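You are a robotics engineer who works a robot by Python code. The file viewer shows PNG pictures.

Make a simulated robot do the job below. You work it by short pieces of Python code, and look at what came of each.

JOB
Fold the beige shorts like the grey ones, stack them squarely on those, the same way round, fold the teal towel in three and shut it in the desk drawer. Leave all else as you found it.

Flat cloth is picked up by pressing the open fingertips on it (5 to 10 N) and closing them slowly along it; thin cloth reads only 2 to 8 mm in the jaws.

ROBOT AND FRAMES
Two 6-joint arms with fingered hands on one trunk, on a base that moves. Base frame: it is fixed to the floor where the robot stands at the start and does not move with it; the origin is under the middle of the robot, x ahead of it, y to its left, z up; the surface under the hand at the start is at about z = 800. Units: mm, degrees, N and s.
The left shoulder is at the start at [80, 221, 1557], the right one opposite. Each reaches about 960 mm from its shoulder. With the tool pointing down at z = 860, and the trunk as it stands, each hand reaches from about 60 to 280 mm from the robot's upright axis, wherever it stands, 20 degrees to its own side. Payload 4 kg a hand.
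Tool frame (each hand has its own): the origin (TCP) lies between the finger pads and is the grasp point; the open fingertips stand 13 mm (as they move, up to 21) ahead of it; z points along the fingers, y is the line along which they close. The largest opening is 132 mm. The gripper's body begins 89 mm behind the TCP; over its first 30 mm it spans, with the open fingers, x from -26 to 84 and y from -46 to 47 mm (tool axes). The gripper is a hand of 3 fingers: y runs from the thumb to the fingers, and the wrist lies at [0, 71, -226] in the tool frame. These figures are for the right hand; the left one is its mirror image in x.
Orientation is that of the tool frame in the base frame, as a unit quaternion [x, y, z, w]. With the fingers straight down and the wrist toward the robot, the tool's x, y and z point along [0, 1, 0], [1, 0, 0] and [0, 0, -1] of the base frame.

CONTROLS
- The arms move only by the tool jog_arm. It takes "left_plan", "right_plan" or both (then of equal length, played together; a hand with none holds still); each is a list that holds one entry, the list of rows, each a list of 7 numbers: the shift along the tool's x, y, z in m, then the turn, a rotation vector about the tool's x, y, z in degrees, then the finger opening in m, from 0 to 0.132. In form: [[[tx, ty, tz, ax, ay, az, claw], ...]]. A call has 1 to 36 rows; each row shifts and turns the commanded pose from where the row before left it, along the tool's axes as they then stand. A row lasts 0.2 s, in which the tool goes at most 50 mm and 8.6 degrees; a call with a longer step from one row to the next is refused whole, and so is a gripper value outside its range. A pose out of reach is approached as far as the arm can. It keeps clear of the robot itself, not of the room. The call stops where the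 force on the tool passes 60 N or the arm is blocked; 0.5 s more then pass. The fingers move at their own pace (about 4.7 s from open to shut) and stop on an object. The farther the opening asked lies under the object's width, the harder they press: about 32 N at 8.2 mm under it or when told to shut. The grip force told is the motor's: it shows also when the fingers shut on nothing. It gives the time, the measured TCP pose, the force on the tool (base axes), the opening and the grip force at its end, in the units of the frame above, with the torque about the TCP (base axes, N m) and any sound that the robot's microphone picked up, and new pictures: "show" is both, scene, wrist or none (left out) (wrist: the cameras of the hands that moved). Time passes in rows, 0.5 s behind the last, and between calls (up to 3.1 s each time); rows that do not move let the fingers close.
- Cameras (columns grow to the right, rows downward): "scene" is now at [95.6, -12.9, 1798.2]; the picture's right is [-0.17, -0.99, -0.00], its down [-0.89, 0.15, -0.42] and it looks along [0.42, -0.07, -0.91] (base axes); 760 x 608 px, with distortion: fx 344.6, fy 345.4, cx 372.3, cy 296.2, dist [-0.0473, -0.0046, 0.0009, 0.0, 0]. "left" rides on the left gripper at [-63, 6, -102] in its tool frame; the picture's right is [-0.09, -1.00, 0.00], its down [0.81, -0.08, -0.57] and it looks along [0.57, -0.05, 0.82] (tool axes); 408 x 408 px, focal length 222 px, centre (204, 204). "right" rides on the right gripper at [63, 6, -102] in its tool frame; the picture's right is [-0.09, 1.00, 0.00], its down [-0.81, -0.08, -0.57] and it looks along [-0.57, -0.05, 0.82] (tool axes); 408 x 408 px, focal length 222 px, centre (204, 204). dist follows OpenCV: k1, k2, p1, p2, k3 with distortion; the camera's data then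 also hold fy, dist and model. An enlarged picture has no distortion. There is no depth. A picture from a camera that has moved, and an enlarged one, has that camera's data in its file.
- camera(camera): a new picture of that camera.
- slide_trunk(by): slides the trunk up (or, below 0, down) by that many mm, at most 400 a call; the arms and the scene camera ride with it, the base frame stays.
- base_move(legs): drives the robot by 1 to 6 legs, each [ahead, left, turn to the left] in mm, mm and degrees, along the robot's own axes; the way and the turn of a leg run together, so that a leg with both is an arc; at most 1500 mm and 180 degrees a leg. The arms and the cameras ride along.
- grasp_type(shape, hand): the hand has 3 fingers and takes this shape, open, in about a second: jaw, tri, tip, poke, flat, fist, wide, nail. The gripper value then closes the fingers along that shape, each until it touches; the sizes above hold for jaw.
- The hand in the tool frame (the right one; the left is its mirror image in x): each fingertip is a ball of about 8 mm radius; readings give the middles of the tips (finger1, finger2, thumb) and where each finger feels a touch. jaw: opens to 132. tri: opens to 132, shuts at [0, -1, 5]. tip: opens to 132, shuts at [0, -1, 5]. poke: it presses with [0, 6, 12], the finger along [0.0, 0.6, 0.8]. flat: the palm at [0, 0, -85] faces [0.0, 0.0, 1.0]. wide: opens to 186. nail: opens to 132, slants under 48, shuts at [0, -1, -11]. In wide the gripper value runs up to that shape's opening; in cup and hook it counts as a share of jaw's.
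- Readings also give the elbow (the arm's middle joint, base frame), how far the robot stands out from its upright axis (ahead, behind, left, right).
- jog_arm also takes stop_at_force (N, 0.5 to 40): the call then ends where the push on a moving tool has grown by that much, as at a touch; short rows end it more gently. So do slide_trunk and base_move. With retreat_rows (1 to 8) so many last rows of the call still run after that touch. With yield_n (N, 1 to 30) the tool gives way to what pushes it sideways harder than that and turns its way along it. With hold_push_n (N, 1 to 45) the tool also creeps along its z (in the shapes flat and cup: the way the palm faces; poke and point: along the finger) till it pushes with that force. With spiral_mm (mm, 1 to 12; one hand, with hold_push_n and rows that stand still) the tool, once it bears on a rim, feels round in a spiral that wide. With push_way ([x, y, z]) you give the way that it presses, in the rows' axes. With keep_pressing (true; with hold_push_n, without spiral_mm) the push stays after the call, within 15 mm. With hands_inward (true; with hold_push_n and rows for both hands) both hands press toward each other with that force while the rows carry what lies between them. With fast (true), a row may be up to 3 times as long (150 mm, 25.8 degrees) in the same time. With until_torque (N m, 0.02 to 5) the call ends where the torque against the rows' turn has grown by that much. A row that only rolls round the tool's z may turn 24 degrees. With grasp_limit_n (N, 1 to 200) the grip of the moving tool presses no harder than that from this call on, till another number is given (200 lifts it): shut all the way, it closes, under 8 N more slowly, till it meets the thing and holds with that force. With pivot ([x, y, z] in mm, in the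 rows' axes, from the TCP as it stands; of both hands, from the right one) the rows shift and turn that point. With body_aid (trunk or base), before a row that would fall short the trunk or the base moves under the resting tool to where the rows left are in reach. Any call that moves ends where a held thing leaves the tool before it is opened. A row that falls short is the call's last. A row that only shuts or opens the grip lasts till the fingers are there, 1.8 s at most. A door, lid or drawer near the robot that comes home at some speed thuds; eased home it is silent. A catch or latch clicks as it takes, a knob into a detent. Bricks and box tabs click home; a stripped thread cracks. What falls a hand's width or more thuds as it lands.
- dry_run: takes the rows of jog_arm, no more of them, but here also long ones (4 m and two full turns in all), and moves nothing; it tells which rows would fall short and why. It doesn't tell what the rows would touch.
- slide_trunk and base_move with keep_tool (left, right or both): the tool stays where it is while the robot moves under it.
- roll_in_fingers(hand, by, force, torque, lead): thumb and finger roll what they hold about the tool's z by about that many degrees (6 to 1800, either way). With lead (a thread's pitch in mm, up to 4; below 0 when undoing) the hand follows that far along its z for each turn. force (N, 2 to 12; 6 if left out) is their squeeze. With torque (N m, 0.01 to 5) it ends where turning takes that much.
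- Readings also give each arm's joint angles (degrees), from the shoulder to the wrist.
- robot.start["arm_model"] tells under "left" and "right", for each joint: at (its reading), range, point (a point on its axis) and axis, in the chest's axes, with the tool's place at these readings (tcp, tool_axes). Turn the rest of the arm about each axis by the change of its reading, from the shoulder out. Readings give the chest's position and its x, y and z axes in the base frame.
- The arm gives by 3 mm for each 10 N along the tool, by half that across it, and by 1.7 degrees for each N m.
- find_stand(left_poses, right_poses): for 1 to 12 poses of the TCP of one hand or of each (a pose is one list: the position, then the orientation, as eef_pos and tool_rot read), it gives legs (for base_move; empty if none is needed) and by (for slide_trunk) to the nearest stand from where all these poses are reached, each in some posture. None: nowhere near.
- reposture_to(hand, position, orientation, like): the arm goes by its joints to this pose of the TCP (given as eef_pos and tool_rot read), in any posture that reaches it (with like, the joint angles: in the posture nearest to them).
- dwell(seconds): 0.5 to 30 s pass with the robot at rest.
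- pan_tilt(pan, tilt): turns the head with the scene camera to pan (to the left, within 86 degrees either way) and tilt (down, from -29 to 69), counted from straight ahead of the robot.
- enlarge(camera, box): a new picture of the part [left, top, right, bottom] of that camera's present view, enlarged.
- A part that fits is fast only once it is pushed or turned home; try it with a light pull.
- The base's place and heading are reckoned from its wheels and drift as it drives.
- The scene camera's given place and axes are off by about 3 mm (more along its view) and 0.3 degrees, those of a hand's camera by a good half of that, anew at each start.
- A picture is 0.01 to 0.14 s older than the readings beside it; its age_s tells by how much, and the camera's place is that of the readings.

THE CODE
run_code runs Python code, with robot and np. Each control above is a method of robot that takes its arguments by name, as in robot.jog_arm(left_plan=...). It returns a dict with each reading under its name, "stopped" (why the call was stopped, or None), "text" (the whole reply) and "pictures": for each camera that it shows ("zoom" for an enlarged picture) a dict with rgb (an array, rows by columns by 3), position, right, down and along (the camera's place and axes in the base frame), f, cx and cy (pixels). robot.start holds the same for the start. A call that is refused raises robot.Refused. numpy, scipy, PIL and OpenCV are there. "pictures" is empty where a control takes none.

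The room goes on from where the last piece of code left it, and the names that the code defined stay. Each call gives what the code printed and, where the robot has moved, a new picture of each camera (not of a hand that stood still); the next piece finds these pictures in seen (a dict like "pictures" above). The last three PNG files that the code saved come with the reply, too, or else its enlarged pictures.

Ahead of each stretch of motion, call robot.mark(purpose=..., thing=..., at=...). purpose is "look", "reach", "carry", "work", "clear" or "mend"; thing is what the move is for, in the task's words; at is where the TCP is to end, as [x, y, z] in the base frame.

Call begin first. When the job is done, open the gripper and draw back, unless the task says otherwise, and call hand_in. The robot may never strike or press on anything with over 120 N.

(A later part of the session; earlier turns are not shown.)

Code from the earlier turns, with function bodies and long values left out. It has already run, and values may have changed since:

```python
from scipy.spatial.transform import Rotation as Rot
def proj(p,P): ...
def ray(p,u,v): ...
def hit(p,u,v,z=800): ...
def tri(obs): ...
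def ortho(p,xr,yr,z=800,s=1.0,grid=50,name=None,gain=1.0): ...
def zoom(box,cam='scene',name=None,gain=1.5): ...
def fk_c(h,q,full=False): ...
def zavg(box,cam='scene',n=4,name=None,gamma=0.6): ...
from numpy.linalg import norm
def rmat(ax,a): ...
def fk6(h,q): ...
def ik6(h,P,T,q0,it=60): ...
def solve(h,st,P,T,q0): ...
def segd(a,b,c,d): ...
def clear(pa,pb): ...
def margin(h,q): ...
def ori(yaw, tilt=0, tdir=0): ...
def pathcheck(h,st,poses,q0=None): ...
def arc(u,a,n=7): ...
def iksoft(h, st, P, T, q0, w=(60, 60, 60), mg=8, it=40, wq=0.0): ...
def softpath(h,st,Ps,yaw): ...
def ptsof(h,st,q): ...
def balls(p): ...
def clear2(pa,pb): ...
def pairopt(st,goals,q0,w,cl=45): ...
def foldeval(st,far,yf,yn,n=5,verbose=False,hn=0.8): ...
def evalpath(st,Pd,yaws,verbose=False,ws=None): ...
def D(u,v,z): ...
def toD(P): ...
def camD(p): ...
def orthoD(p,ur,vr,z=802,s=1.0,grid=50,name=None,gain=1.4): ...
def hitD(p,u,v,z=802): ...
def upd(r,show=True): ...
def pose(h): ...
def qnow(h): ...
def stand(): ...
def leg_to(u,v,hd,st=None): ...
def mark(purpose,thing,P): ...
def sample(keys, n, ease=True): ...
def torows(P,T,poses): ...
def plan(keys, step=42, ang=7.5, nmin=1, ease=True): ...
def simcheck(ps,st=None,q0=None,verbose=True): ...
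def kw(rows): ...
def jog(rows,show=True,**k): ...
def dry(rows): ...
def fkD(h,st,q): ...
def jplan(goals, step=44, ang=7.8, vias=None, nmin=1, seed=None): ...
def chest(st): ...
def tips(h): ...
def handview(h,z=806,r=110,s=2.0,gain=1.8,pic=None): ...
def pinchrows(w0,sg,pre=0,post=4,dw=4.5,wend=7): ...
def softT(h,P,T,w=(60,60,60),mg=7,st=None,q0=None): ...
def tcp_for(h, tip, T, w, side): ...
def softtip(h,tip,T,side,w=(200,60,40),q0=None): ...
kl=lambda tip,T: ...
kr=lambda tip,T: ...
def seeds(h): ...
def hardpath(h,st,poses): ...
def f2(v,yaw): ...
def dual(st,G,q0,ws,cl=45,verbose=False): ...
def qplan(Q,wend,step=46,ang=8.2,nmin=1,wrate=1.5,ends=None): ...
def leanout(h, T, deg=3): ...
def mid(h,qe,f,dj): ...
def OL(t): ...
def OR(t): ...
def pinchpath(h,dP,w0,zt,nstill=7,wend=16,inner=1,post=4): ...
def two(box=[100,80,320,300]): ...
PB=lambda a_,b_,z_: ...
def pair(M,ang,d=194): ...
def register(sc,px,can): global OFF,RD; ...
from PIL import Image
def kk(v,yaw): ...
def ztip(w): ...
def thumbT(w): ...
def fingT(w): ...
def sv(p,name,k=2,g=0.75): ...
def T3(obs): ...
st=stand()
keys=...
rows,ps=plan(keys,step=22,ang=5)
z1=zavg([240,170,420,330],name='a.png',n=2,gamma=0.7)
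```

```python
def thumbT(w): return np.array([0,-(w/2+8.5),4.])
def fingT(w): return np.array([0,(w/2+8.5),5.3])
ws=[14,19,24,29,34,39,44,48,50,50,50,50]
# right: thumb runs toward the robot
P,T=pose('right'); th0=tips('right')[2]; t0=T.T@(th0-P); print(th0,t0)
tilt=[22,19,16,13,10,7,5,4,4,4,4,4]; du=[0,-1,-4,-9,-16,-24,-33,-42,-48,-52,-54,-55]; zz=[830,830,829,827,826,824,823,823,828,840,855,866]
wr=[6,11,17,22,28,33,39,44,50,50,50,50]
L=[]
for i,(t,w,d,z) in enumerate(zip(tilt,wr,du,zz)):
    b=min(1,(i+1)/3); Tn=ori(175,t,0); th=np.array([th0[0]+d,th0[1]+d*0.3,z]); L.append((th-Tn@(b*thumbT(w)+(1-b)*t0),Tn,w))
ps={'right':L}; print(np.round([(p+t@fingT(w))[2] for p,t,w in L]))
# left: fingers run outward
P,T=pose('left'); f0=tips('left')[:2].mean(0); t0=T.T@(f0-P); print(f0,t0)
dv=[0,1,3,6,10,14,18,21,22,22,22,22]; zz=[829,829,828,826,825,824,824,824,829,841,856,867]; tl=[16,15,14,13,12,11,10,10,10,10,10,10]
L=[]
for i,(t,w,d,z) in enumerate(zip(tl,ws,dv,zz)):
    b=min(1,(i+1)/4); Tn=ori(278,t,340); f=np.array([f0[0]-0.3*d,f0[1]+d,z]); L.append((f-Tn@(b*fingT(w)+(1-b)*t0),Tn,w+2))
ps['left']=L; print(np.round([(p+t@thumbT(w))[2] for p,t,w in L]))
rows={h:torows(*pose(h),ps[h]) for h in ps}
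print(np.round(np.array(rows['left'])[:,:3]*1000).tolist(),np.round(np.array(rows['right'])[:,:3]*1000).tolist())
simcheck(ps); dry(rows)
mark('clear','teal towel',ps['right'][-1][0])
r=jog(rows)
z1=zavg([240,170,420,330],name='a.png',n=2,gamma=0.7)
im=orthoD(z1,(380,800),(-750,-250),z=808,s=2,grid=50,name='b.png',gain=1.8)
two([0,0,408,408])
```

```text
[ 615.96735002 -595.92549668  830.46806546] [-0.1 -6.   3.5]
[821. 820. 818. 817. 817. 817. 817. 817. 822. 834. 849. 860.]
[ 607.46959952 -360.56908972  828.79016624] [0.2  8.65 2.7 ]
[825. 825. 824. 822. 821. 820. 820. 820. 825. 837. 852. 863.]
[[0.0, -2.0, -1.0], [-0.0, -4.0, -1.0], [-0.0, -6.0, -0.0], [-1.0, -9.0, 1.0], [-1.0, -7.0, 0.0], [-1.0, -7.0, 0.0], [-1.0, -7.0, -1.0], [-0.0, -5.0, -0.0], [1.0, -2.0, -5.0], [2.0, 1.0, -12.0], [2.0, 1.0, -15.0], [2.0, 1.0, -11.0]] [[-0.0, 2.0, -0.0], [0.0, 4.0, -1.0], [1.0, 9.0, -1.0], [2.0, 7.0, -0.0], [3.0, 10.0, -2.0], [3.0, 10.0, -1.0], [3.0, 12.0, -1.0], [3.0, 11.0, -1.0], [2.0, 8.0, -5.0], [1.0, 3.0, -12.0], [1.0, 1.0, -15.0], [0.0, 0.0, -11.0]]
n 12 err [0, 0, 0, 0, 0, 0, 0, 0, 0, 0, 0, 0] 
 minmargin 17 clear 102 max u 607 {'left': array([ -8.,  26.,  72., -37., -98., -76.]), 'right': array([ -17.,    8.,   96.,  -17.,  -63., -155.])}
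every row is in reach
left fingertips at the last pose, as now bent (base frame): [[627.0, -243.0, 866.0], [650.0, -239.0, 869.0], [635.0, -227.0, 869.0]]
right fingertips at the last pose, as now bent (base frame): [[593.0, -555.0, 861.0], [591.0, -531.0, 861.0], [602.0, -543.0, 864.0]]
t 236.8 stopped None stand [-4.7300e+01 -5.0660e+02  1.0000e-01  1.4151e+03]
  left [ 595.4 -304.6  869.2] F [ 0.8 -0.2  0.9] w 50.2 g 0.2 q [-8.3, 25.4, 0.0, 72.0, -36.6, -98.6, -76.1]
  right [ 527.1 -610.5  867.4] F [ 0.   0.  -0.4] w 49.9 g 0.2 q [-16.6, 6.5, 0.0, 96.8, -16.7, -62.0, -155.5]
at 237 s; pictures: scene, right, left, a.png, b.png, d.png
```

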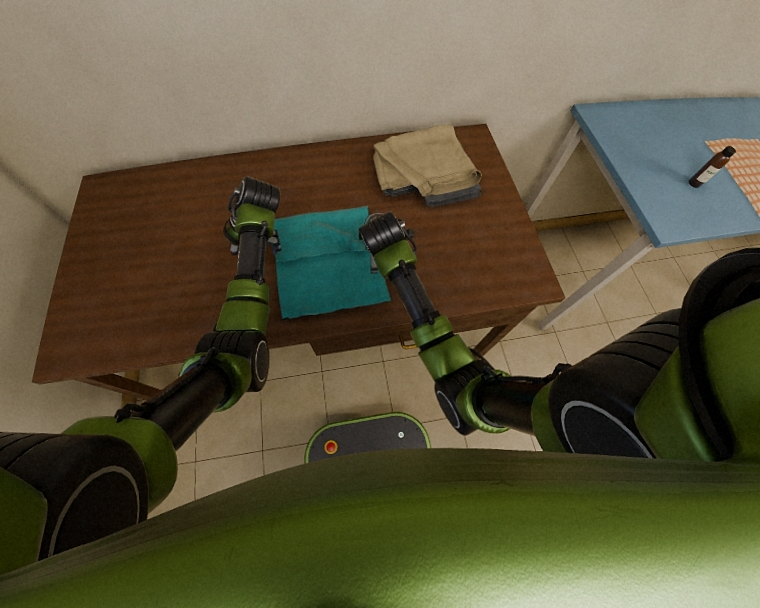

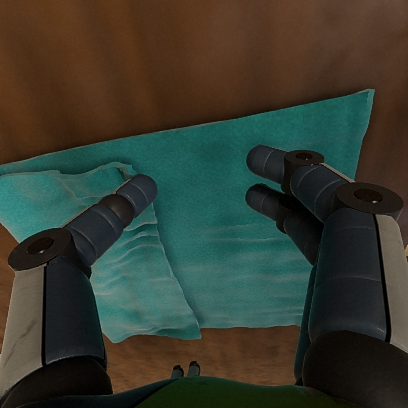

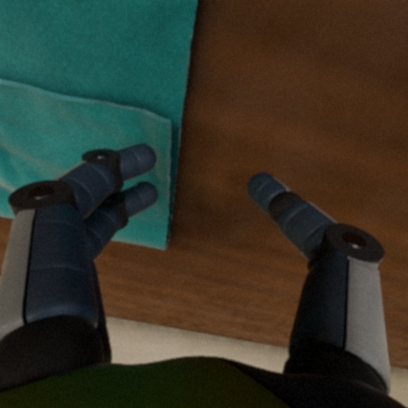

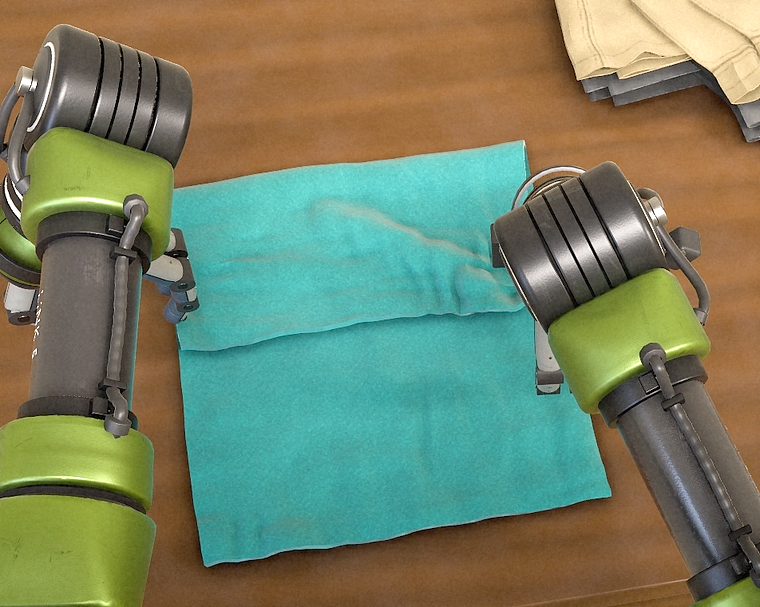

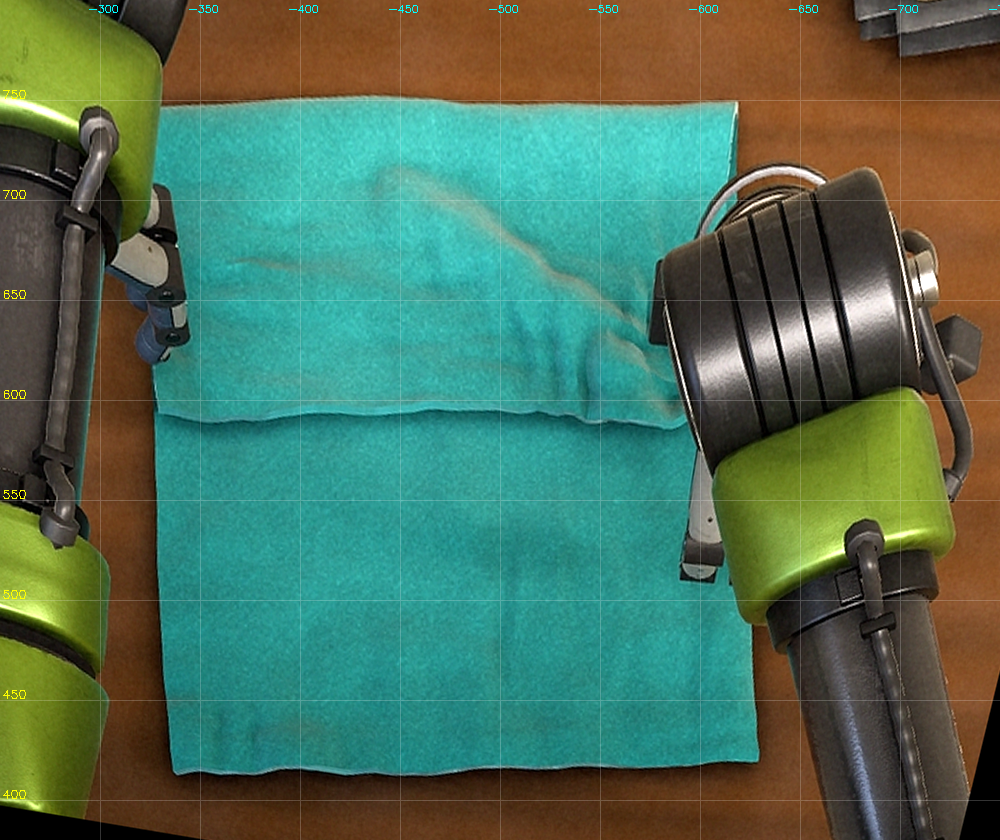

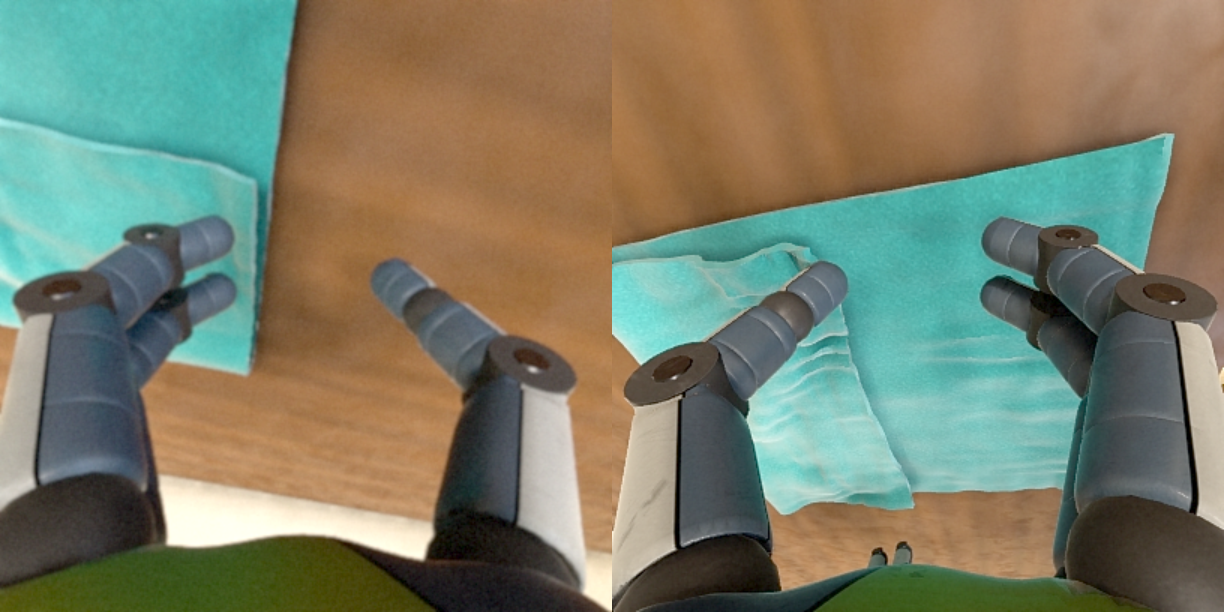

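```python
qL=np.array([-13,10,95,-15,-60,-160.]); qR=qnow('right')
def test(st,h,P,T,q0):
    q,e,_=solve(h,st,np.array(P,float),T,q0); return q,e
for cz in (1290,1330):
    st=(-47.3,-506.6,0.1,cz); print('chest',cz)
    for P,t in [((450,0,818),4),((470,0,900),0),((583,0,950),-5),((700,0,840),-10),((700,0,840),-18),((765,0,832),-2),((765,0,870),0)]:
        a=test(st,'left',(P[0],-362,P[2]),ori(185,t,0),qL); b=test(st,'right',(P[0],-598,P[2]),ori(175,t,0),qR)
        print(P,t,np.round(a[0]),round(a[1],1),np.round(b[0]),round(b[1],1))
for su in (-100,-140):
  for cz in (1290,1330):
    st=(su,-545,0.0,cz); print('stand',st)
    for P,t in [((620,0,825),4),((560,0,1000),10),((310,0,900),10),((310,0,830),15),((210,0,690),15),((180,0,690),4),((180,0,850),4)]:
        vl,vr=(-370,-590) if P[0]>500 else (-480,-700)
        a=test(st,'left',(P[0],vl,P[2]),ori(185,t,0),qL); b=test(st,'right',(P[0],vr,P[2]),ori(175,t,0),qR)
        print(P,t,np.round(a[0]),round(a[1],1),np.round(b[0]),round(b[1],1))
```

```text
chest 1290
(450, 0, 818) 4 [ -13.   -3.  121.  -13.  -76. -163.] 0.0 [ -23.    0.  117.  -19.  -78. -155.] 0.0
(470, 0, 900) 0 [ -12.    9.  123.  -11.  -93. -168.] 0.0 [ -21.   11.  120.  -16.  -94. -161.] 0.0
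(583, 0, 950) -5 [  -9.   31.  101.   -8.  -97. -170.] 0.1 [ -16.   32.   98.  -12.  -97. -164.] 0.2
(700, 0, 840) -10 [  -7.   47.   53.   -7.  -70. -168.] 0.0 [ -12.   49.   48.  -10.  -69. -162.] 0.0
(700, 0, 840) -18 [  -7.   56.   35.   -6.  -69. -168.] 0.0 [ -12.   61.   26.   -8.  -66. -162.] 0.3
(765, 0, 832) -2 [  -7.   57.   30.   -9.  -50. -165.] 0.0 [ -12.   64.   15.  -15.  -44. -156.] 0.3
(765, 0, 870) 0 [  -7.   53.   44.   -9.  -58. -166.] 0.0 [ -12.   56.   38.  -13.  -56. -159.] 0.0
chest 1330
(450, 0, 818) 4 [ -13.   -5.  116.  -13.  -69. -162.] 0.3 [ -23.   -2.  113.  -20.  -71. -152.] 0.1
(470, 0, 900) 0 [ -12.    6.  120.  -11.  -87. -166.] 0.0 [ -21.    8.  117.  -16.  -88. -159.] 0.0
(583, 0, 950) -5 [  -9.   27.   98.   -8.  -92. -169.] 0.0 [ -16.   29.   95.  -12.  -91. -163.] 0.0
(700, 0, 840) -10 [  -7.   47.   46.   -7.  -63. -167.] 0.0 [ -12.   50.   40.  -11.  -62. -160.] 0.1
(700, 0, 840) -18 [  -7.   61.   18.   -7.  -58. -166.] 0.2 [ -12.   67.    6.   -9.  -52. -159.] 9.1
(765, 0, 832) -2 [  -7.   60.   17.  -11.  -40. -163.] 5.0 [ -12.   73.    2.  -19.  -28. -150.] 16.5
(765, 0, 870) 0 [  -7.   54.   36.  -10.  -50. -165.] 0.2 [ -12.   58.   27.  -15.  -47. -157.] 0.1
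stand (-100, -545, 0.0, 1290)
(620, 0, 825) 4 [  -5.   30.   78.   -7.  -64. -169.] 0.0 [ -19.   35.   69.  -18.  -63. -154.] 0.0
(560, 0, 1000) 10 [  -6.   30.  109.   -8.  -89. -172.] 1.6 [ -22.   33.  101.  -20.  -88. -161.] 0.2
(310, 0, 900) 10 [ -35.   -7.  139.  -29.  -89. -151.] 0.0 [ -19.  -13.  144.  -18.  -84. -161.] 0.2
(310, 0, 830) 15 [ -38.  -16.  132.  -35.  -72. -140.] 0.0 [ -21.  -23.  137.  -23.  -63. -153.] 0.3
(210, 0, 690) 15 [ -56.  -30.  117.  -52.  -65. -104.] 0.0 [ -37.  -39.  121.  -47.  -46. -115.] 0.0
(180, 0, 690) 4 [ -54.  -29.  120.  -39.  -70. -114.] 0.0 [ -34.  -38.  125.  -32.  -54. -129.] 0.0
(180, 0, 850) 4 [ -54.  -24.  145.  -36.  -93. -132.] 0.0 [ -34.  -36.  147.  -26.  -79. -144.] 30.8
stand (-100, -545, 0.0, 1330)
(620, 0, 825) 4 [  -5.   29.   72.   -8.  -58. -169.] 0.0 [ -19.   34.   64.  -19.  -57. -152.] 0.0
(560, 0, 1000) 10 [  -6.   26.  107.   -8.  -83. -172.] 0.0 [ -22.   30.  100.  -20.  -83. -159.] 0.0
(310, 0, 900) 10 [ -35.  -11.  135.  -29.  -82. -147.] 0.0 [ -19.  -17.  140.  -18.  -76. -159.] 0.1
(310, 0, 830) 15 [ -38.  -18.  126.  -36.  -66. -135.] 0.0 [ -21.  -25.  131.  -24.  -56. -150.] 0.3
(210, 0, 690) 15 [-56. -28. 110. -55. -61. -99.] 0.0 [ -37.  -37.  114.  -52.  -43. -109.] 0.0
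(180, 0, 690) 4 [ -54.  -28.  113.  -41.  -65. -110.] 0.0 [ -34.  -37.  117.  -35.  -49. -125.] 0.1
(180, 0, 850) 4 [ -54.  -27.  139.  -36.  -86. -127.] 0.0 [ -34.  -38.  145.  -27.  -72. -140.] 0.1
stand (-140, -545, 0.0, 1290)
(620, 0, 825) 4 [  -4.   37.   66.   -7.  -59. -169.] 0.0 [ -18.   42.   56.  -18.  -58. -153.] 0.0
(560, 0, 1000) 10 [  -5.   34.  100.   -7.  -85. -172.] 0.6 [ -20.   38.   93.  -18.  -84. -161.] 0.2
(310, 0, 900) 10 [ -31.   -2.  134.  -26.  -88. -153.] 0.0 [ -17.   -7.  139.  -16.  -84. -163.] 0.1
(310, 0, 830) 15 [ -33.  -11.  127.  -31.  -70. -144.] 0.2 [ -18.  -16.  132.  -20.  -64. -157.] 0.0
(210, 0, 690) 15 [ -47.  -26.  115.  -49.  -59. -112.] 0.2 [ -28.  -33.  119.  -40.  -43. -127.] 0.0
(180, 0, 690) 4 [ -45.  -25.  118.  -36.  -66. -122.] 0.0 [ -27.  -32.  122.  -27.  -53. -139.] 0.0
(180, 0, 850) 4 [ -45.  -20.  142.  -32.  -90. -139.] 0.1 [ -27.  -29.  147.  -22.  -80. -152.] 0.9
stand (-140, -545, 0.0, 1330)
(620, 0, 825) 4 [  -4.   36.   60.   -8.  -53. -168.] 0.1 [ -18.   42.   49.  -20.  -51. -151.] 0.0
(560, 0, 1000) 10 [  -5.   31.   98.   -7.  -79. -171.] 0.0 [ -20.   35.   91.  -19.  -79. -159.] 0.0
(310, 0, 900) 10 [ -31.   -6.  130.  -26.  -81. -150.] 0.2 [ -17.  -11.  134.  -16.  -76. -161.] 0.0
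(310, 0, 830) 15 [ -33.  -13.  122.  -33.  -64. -140.] 0.1 [ -18.  -18.  126.  -21.  -57. -154.] 0.0
(210, 0, 690) 15 [ -47.  -25.  107.  -52.  -55. -106.] 0.0 [ -28.  -32.  111.  -45.  -38. -120.] 0.1
(180, 0, 690) 4 [ -45.  -24.  111.  -38.  -61. -118.] 0.1 [ -27.  -31.  115.  -29.  -48. -135.] 0.0
(180, 0, 850) 4 [ -45.  -23.  136.  -32.  -83. -135.] 0.1 [ -27.  -31.  141.  -22.  -72. -149.] 0.0
at 237 s; pictures: none, as the robot has not moved
```

```python
keys={'left':[((540,-330,925),ori(245,8,350),46),((436,-366,975),ori(188,6,8),42)],'right':[((490,-605,925),ori(175,5,0),46),((440,-599,975),ori(178,6,0),42)]}
rows,ps=plan(keys,step=30,ang=8.3)
simcheck(ps); dry(rows)
mark('reach','teal towel',(440,-599,855))
r=jog(rows)
r=robot.slide_trunk(by=-120); upd(r)
print(np.round(tips('left')),np.round(tips('right')))
Image.fromarray(np.hstack([handview('left',z=805,r=80,s=3.5),handview('right',z=805,r=80,s=3.5)])).save('c.png')
```

```text
n 18 err [0, 0, 0, 0, 0, 0, 0, 0, 0, 0, 0, 0, 0, 0, 0, 0, 0, 0] 
 minmargin 12 clear 104 max u 593 {'left': array([ -16.,   -3.,  127.,  -17.,  -80., -160.]), 'right': array([ -23.,   -1.,  124.,  -18.,  -80., -158.])}
every row is in reach
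left fingertips at the last pose, as now bent (base frame): [[448.0, -305.0, 965.0], [453.0, -328.0, 966.0], [516.0, -301.0, 973.0]]
right fingertips at the last pose, as now bent (base frame): [[477.0, -553.0, 967.0], [477.0, -529.0, 967.0], [543.0, -538.0, 975.0]]
t 240.8 stopped None stand [-4.7300e+01 -5.0660e+02  1.0000e-01  1.4152e+03]
  left [ 436.  -367.   975.1] F [0.4 0.1 1. ] w 41.9 g 0.0 q [-17.6, -3.5, 0.0, 126.4, -18.7, -80.2, -158.4]
  right [ 440.8 -599.3  975.3] F [ 1.1 -0.4 -0.6] w 42.9 g 0.0 q [-22.3, -1.2, 0.0, 124.0, -17.3, -80.1, -159.0]
t 242.7 stopped None stand [-4.7300e+01 -5.0660e+02  1.0000e-01  1.2952e+03]
  left [ 436.5 -367.1  855.3] F [-0.  -0.1  1. ] w 41.9 g 0.0 q [-17.6, -3.4, 0.0, 126.4, -18.7, -80.2, -158.4]
  right [ 440.6 -598.8  856.1] F [-0.6 -0.4  0.2] w 42.9 g 0.0 q [-22.4, -1.1, 0.0, 124.2, -17.4, -80.3, -159.0]
[[ 407. -360.  847.]
 [ 410. -383.  847.]
 [ 468. -362.  853.]] [[ 411. -610.  848.]
 [ 413. -586.  848.]
 [ 471. -599.  855.]]
Traceback (most recent call last):
  File "code106", line 9, in <module>
    Image.fromarray(np.hstack([handview('left',z=805,r=80,s=3.5),handview('right',z=805,r=80,s=3.5)])).save('c.png')
                    ~~~~~~~~~^^^^^^^^^^^^^^^^^^^^^^^^^^^^^^^^^^^^^^^^^^^^^^^^^^^^^^^^^^^^^^^^^^^^^^^^
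ValueError: all the input array dimensions except for the concatenation axis must match exactly, but along dimension 0, the array at index 0 has size 561 and the array at index 1 has size 560
at 243 s; pictures: scene, right, left
```

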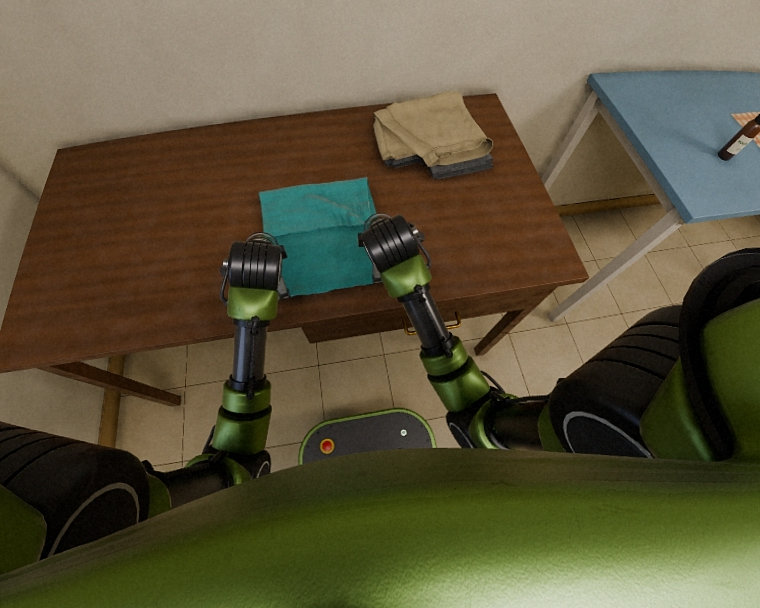

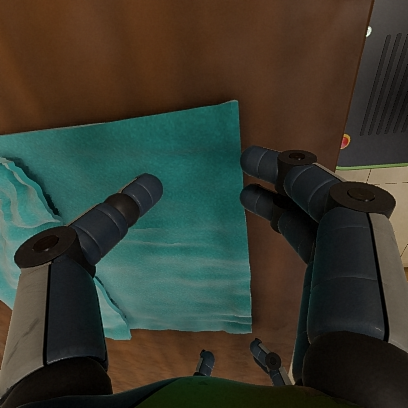

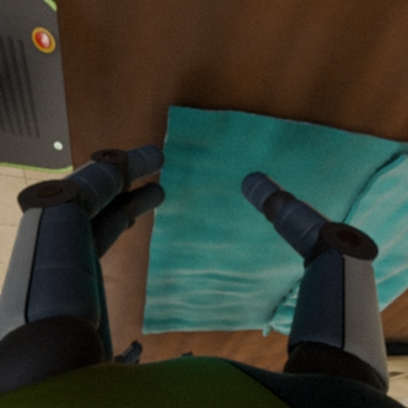

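```python
def hv2(z=805,r=80,s=3.5,name='c.png',gain=1.8):
    a=handview('left',z=z,r=r,s=s,gain=gain); b=handview('right',z=z,r=r,s=s,gain=gain); n=min(a.shape[0],b.shape[0])
    Image.fromarray(np.hstack([a[:n],b[:n]])).save(name)
hv2()
```

```text
at 243 s; pictures: c.png
```

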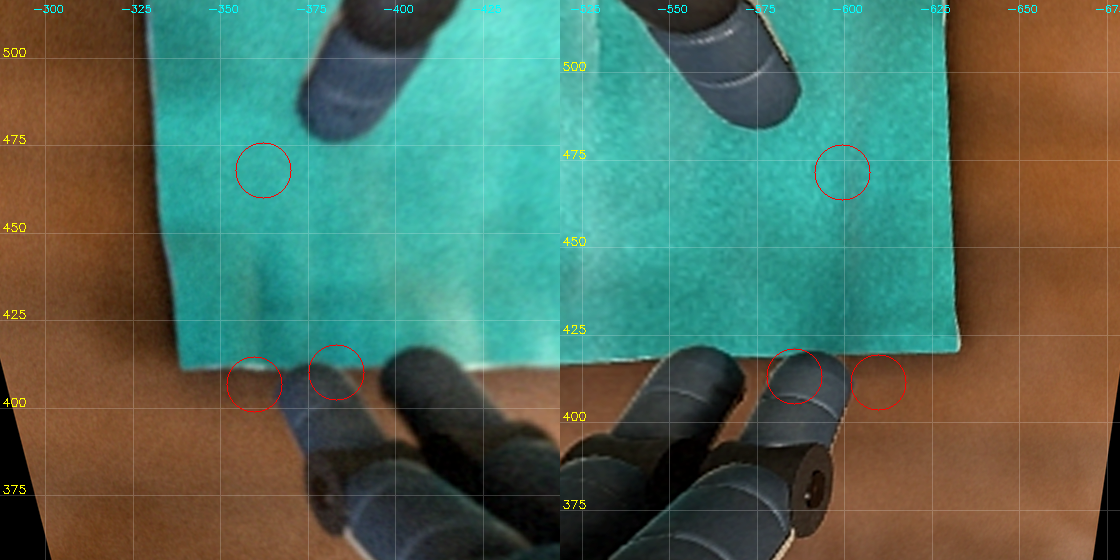

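```python
def pinch2(h,Pt,Tn,w0,nstill=6,wend=16,inner=-1,post=4,nd=4):
    P,T=pose(h); Pt=np.array(Pt,float); rv=Rot.from_matrix(Tn@T.T).as_rotvec()
    fs=np.sin(np.pi/2*np.arange(1,nd+1)/nd)
    L=[(P+(Pt-P)*np.array([min(1,1.3*f),min(1,1.3*f),f]),Rot.from_rotvec(rv*min(1,1.3*f)).as_matrix()@T,w0) for f in fs]+[(Pt,Tn,w0)]*nstill
    yh=Tn[:,1]*[1,1,0]; yh/=norm(yh); w=w0
    while w>0:
        w=w-4.5 if w-4.5>wend else 0
        L.append((Pt+inner*yh*(w0-max(w,wend))/2,Tn,w))
    L=L+[L[-1]]*post
    return torows(P,T,L),L
rows={};ps={}
rows['left'],ps['left']=pinch2('left',(429.5,-366,820),ori(186,3,6),42)
rows['right'],ps['right']=pinch2('right',(437.5,-599,820),ori(180,3,0),42)
simcheck(ps); dry(rows)
mark('work','teal towel',ps['right'][-1][0])
r=jog(rows,hold_push_n=7)
print(np.round(tips('left')),np.round(tips('right')))
two([70,50,340,320])
```

```text
n 20 err [0, 0, 0, 0, 0, 0, 0, 0, 0, 0, 0, 0, 0, 0, 0, 0, 0, 0, 0, 0] 
 minmargin 10 clear 110 max u 450 {'left': array([ -14.,   -3.,  121.,  -14.,  -77., -162.]), 'right': array([ -22.,    0.,  117.,  -15.,  -77., -160.])}
every row is in reach
left fingertips at the last pose, as now bent (base frame): [[458.0, -300.0, 812.0], [463.0, -323.0, 813.0], [519.0, -300.0, 816.0]]
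right fingertips at the last pose, as now bent (base frame): [[491.0, -554.0, 813.0], [489.0, -530.0, 812.0], [549.0, -536.0, 817.0]]
t 247.4 stopped None stand [-4.7300e+01 -5.0660e+02  1.0000e-01  1.2955e+03]
  left [ 441.8 -364.8  817.4] F [-0.2 -1.8  7. ] w 0.0 g 31.8 q [-15.2, -3.4, 0.0, 120.2, -14.5, -76.1, -160.7]
  right [ 450.1 -598.3  813.1] F [-2.2  0.2  7. ] w 13.9 g 31.7 q [-20.9, -1.0, 0.0, 116.8, -14.5, -74.8, -160.8]
[[ 433. -353.  811.]
 [ 435. -378.  811.]
 [ 449. -364.  813.]] [[ 440. -610.  810.]
 [ 441. -587.  811.]
 [ 455. -598.  814.]]
at 248 s; pictures: scene, right, left, d.png
```

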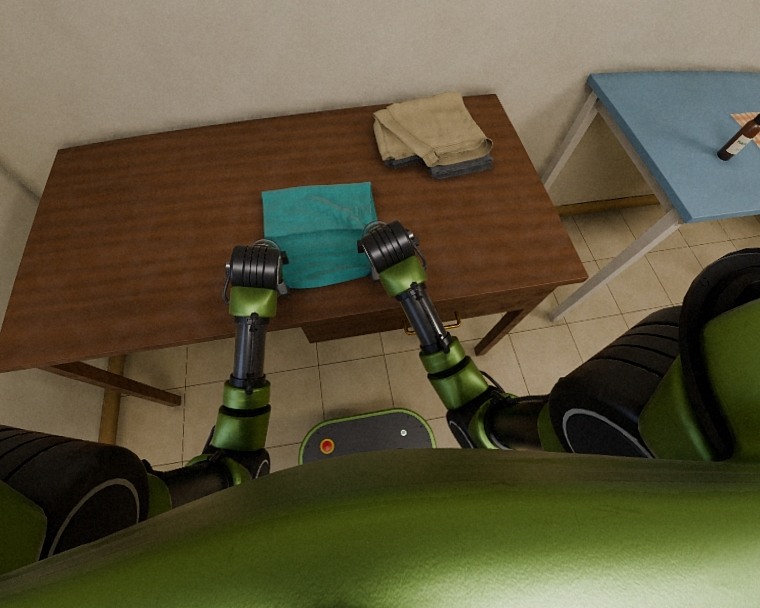

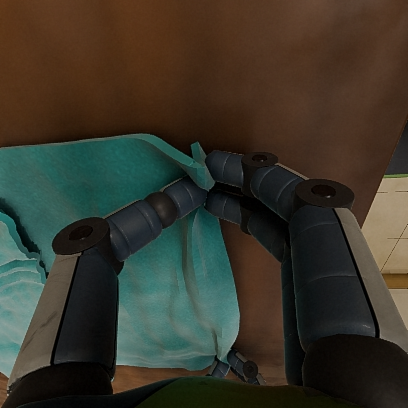

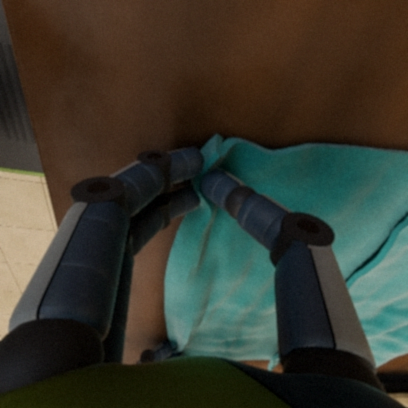

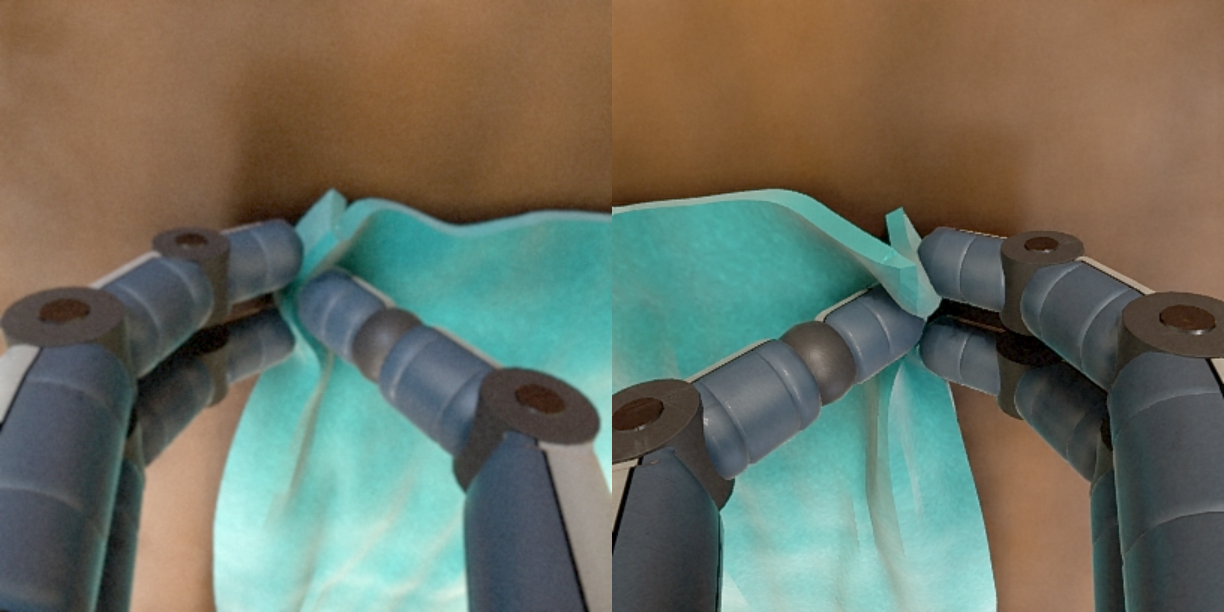

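```python
PL,_=pose('left');PR,_=pose('right')
keys={'left':[((445,-365,845),ori(187,3,6),0),((462,-363,880),ori(188,1,6),0)],'right':[((452,-598,843),ori(179,3,0),0),((468,-596,880),ori(178,1,0),0)]}
rows,ps=plan(keys,step=14,ang=5)
simcheck(ps); dry(rows)
mark('work','teal towel',(468,-596,880))
r=jog(rows)
z1=zavg([220,150,430,320],name='a.png',n=2,gamma=0.7)
im=orthoD(z1,(380,800),(-750,-250),z=810,s=2,grid=50,name='b.png',gain=1.8)
two([0,0,408,408])
```

```text
n 7 err [0, 0, 0, 0, 0, 0, 0] 
 minmargin 8 clear 110 max u 468 {'left': array([ -13.,    5.,  123.,  -14.,  -89., -164.]), 'right': array([ -21.,    8.,  119.,  -15.,  -89., -162.])}
every row is in reach
left fingertips at the last pose, as now bent (base frame): [[498.0, -292.0, 870.0], [503.0, -316.0, 870.0], [516.0, -300.0, 873.0]]
right fingertips at the last pose, as now bent (base frame): [[527.0, -547.0, 874.0], [527.0, -523.0, 875.0], [543.0, -534.0, 878.0]]
t 250.3 stopped None stand [-4.7300e+01 -5.0660e+02  1.0000e-01  1.2954e+03]
  left [ 462.8 -362.5  876.3] F [ 0.1 -0.3  0.1] w 0.0 g 33.1 q [-13.9, 4.8, 0.0, 122.4, -14.0, -88.3, -162.5]
  right [ 469.  -596.1  877.6] F [-0.4  0.2  0.1] w 13.5 g 32.0 q [-20.1, 7.5, 0.0, 119.3, -14.4, -88.1, -162.3]
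at 250 s; pictures: scene, right, left, a.png, b.png, d.png
```

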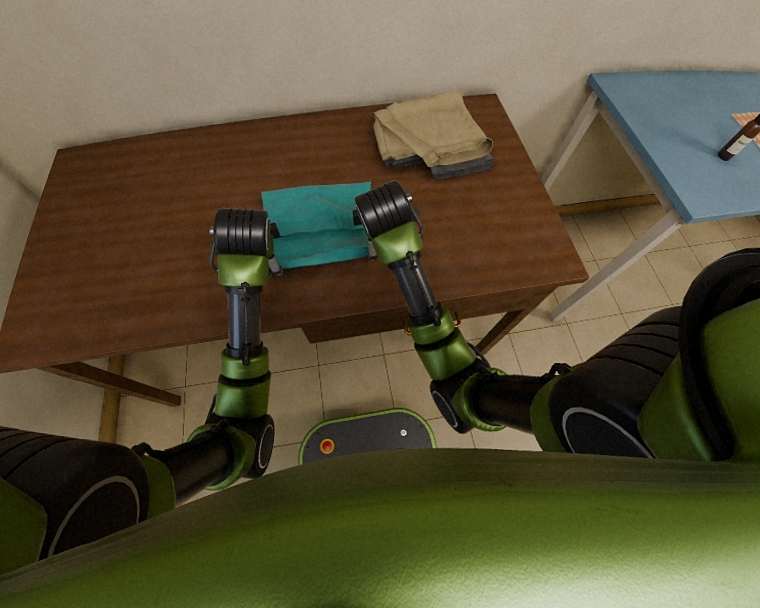

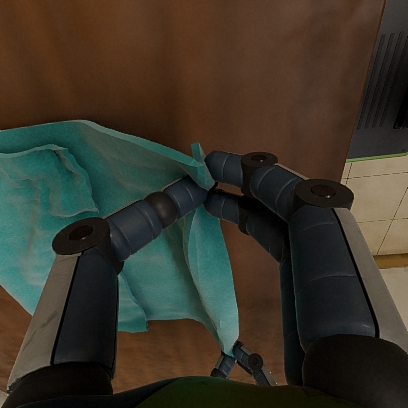

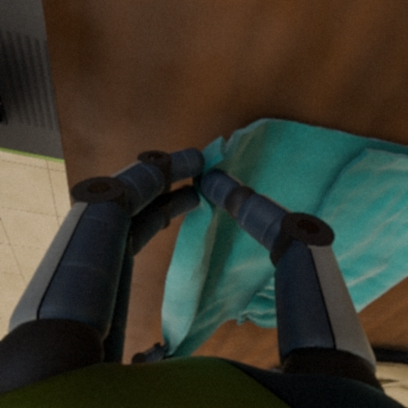

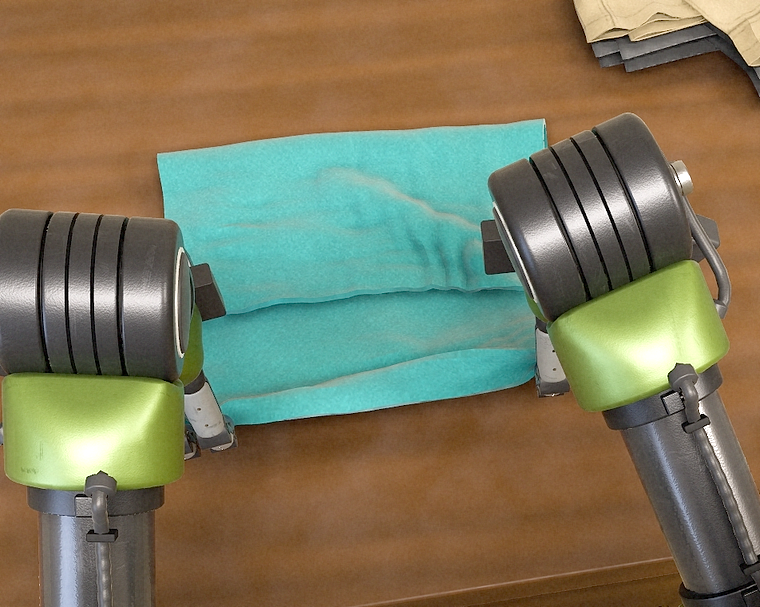

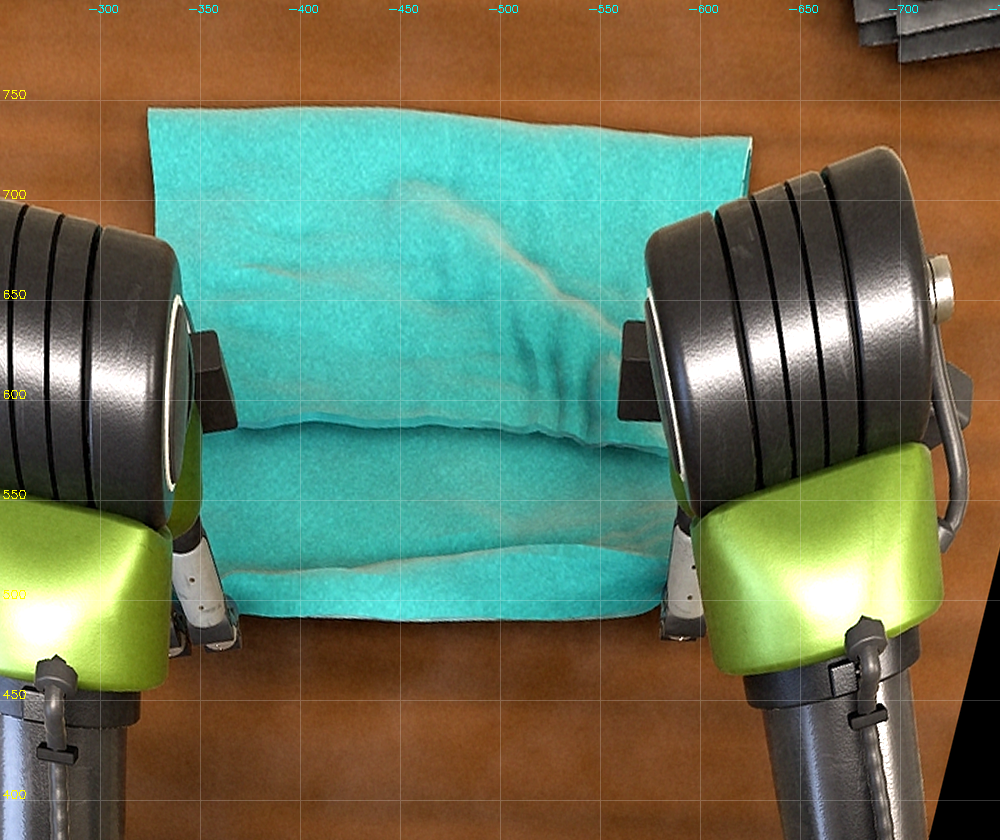

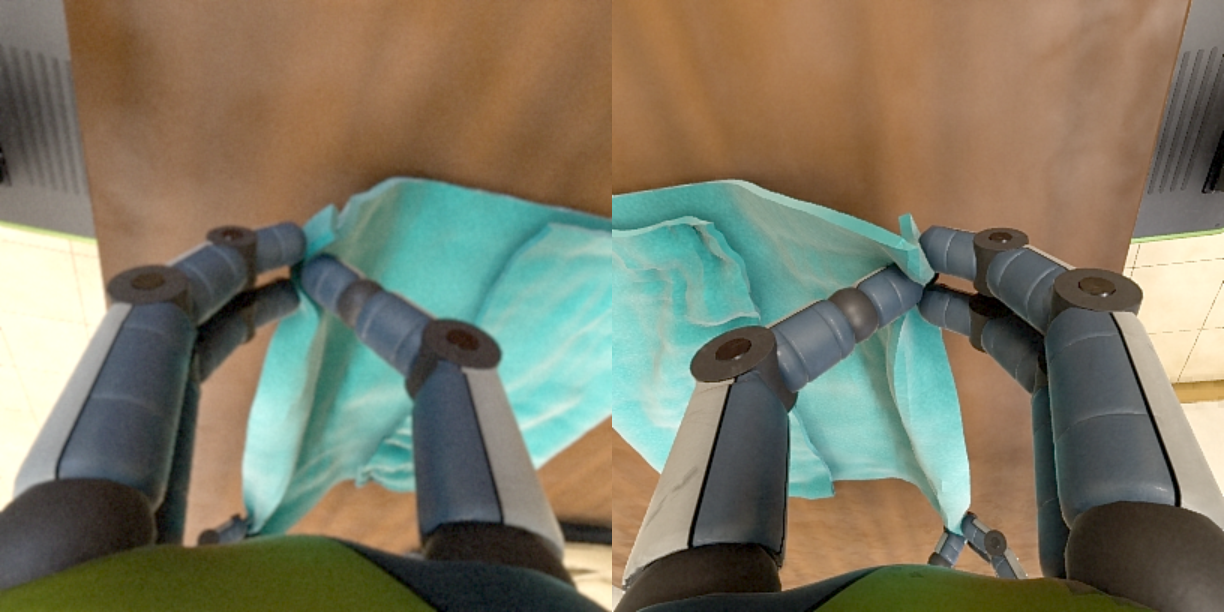

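```python
keys={'left':[((520,-361,922),ori(189,-1,6),0),((590,-359,934),ori(189,-6,6),0),((660,-358,895),ori(187,-11,6),0),((708,-357,835),ori(185,-15,5),0)],
      'right':[((516,-594,909),ori(177,-1,0),0),((576,-592,918),ori(177,-6,0),0),((636,-591,886),ori(177,-11,0),0),((679,-590,835),ori(177,-15,0),0)]}
rows,ps=plan(keys,step=26,ang=5)
simcheck(ps); dry(rows)
mark('work','teal towel',(679,-590,835))
r=jog(rows)
z1=zavg([220,130,430,300],name='a.png',n=2,gamma=0.7)
im=orthoD(z1,(450,800),(-750,-250),z=814,s=2,grid=50,name='b.png',gain=1.8)
two([0,0,408,408])
```

```text
n 17 err [0, 0, 0, 0, 0, 0, 0, 0, 0, 0, 0, 0, 0, 0, 0, 0, 0] 
 minmargin 4 clear 109 max u 734 {'left': array([  -6.,   54.,   36.,   -5.,  -66., -168.]), 'right': array([ -13.,   49.,   46.,   -8.,  -72., -163.])}
every row is in reach
left fingertips at the last pose, as now bent (base frame): [[741.0, -264.0, 832.0], [745.0, -288.0, 832.0], [759.0, -273.0, 829.0]]
right fingertips at the last pose, as now bent (base frame): [[735.0, -522.0, 835.0], [736.0, -498.0, 835.0], [751.0, -509.0, 834.0]]
t 254.1 stopped None stand [-4.7300e+01 -5.0660e+02  1.0000e-01  1.2954e+03]
  left [ 708.8 -357.   834.7] F [ 0.2 -0.   0. ] w 0.0 g 31.9 q [-6.6, 53.2, 0.0, 38.7, -5.7, -67.2, -167.5]
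  right [ 679.3 -590.4  834.6] F [0.1 0.7 2.7] w 10.2 g 32.6 q [-12.4, 47.6, 0.0, 49.2, -7.6, -72.6, -164.3]
at 254 s; pictures: scene, right, left, a.png, b.png, d.png
```

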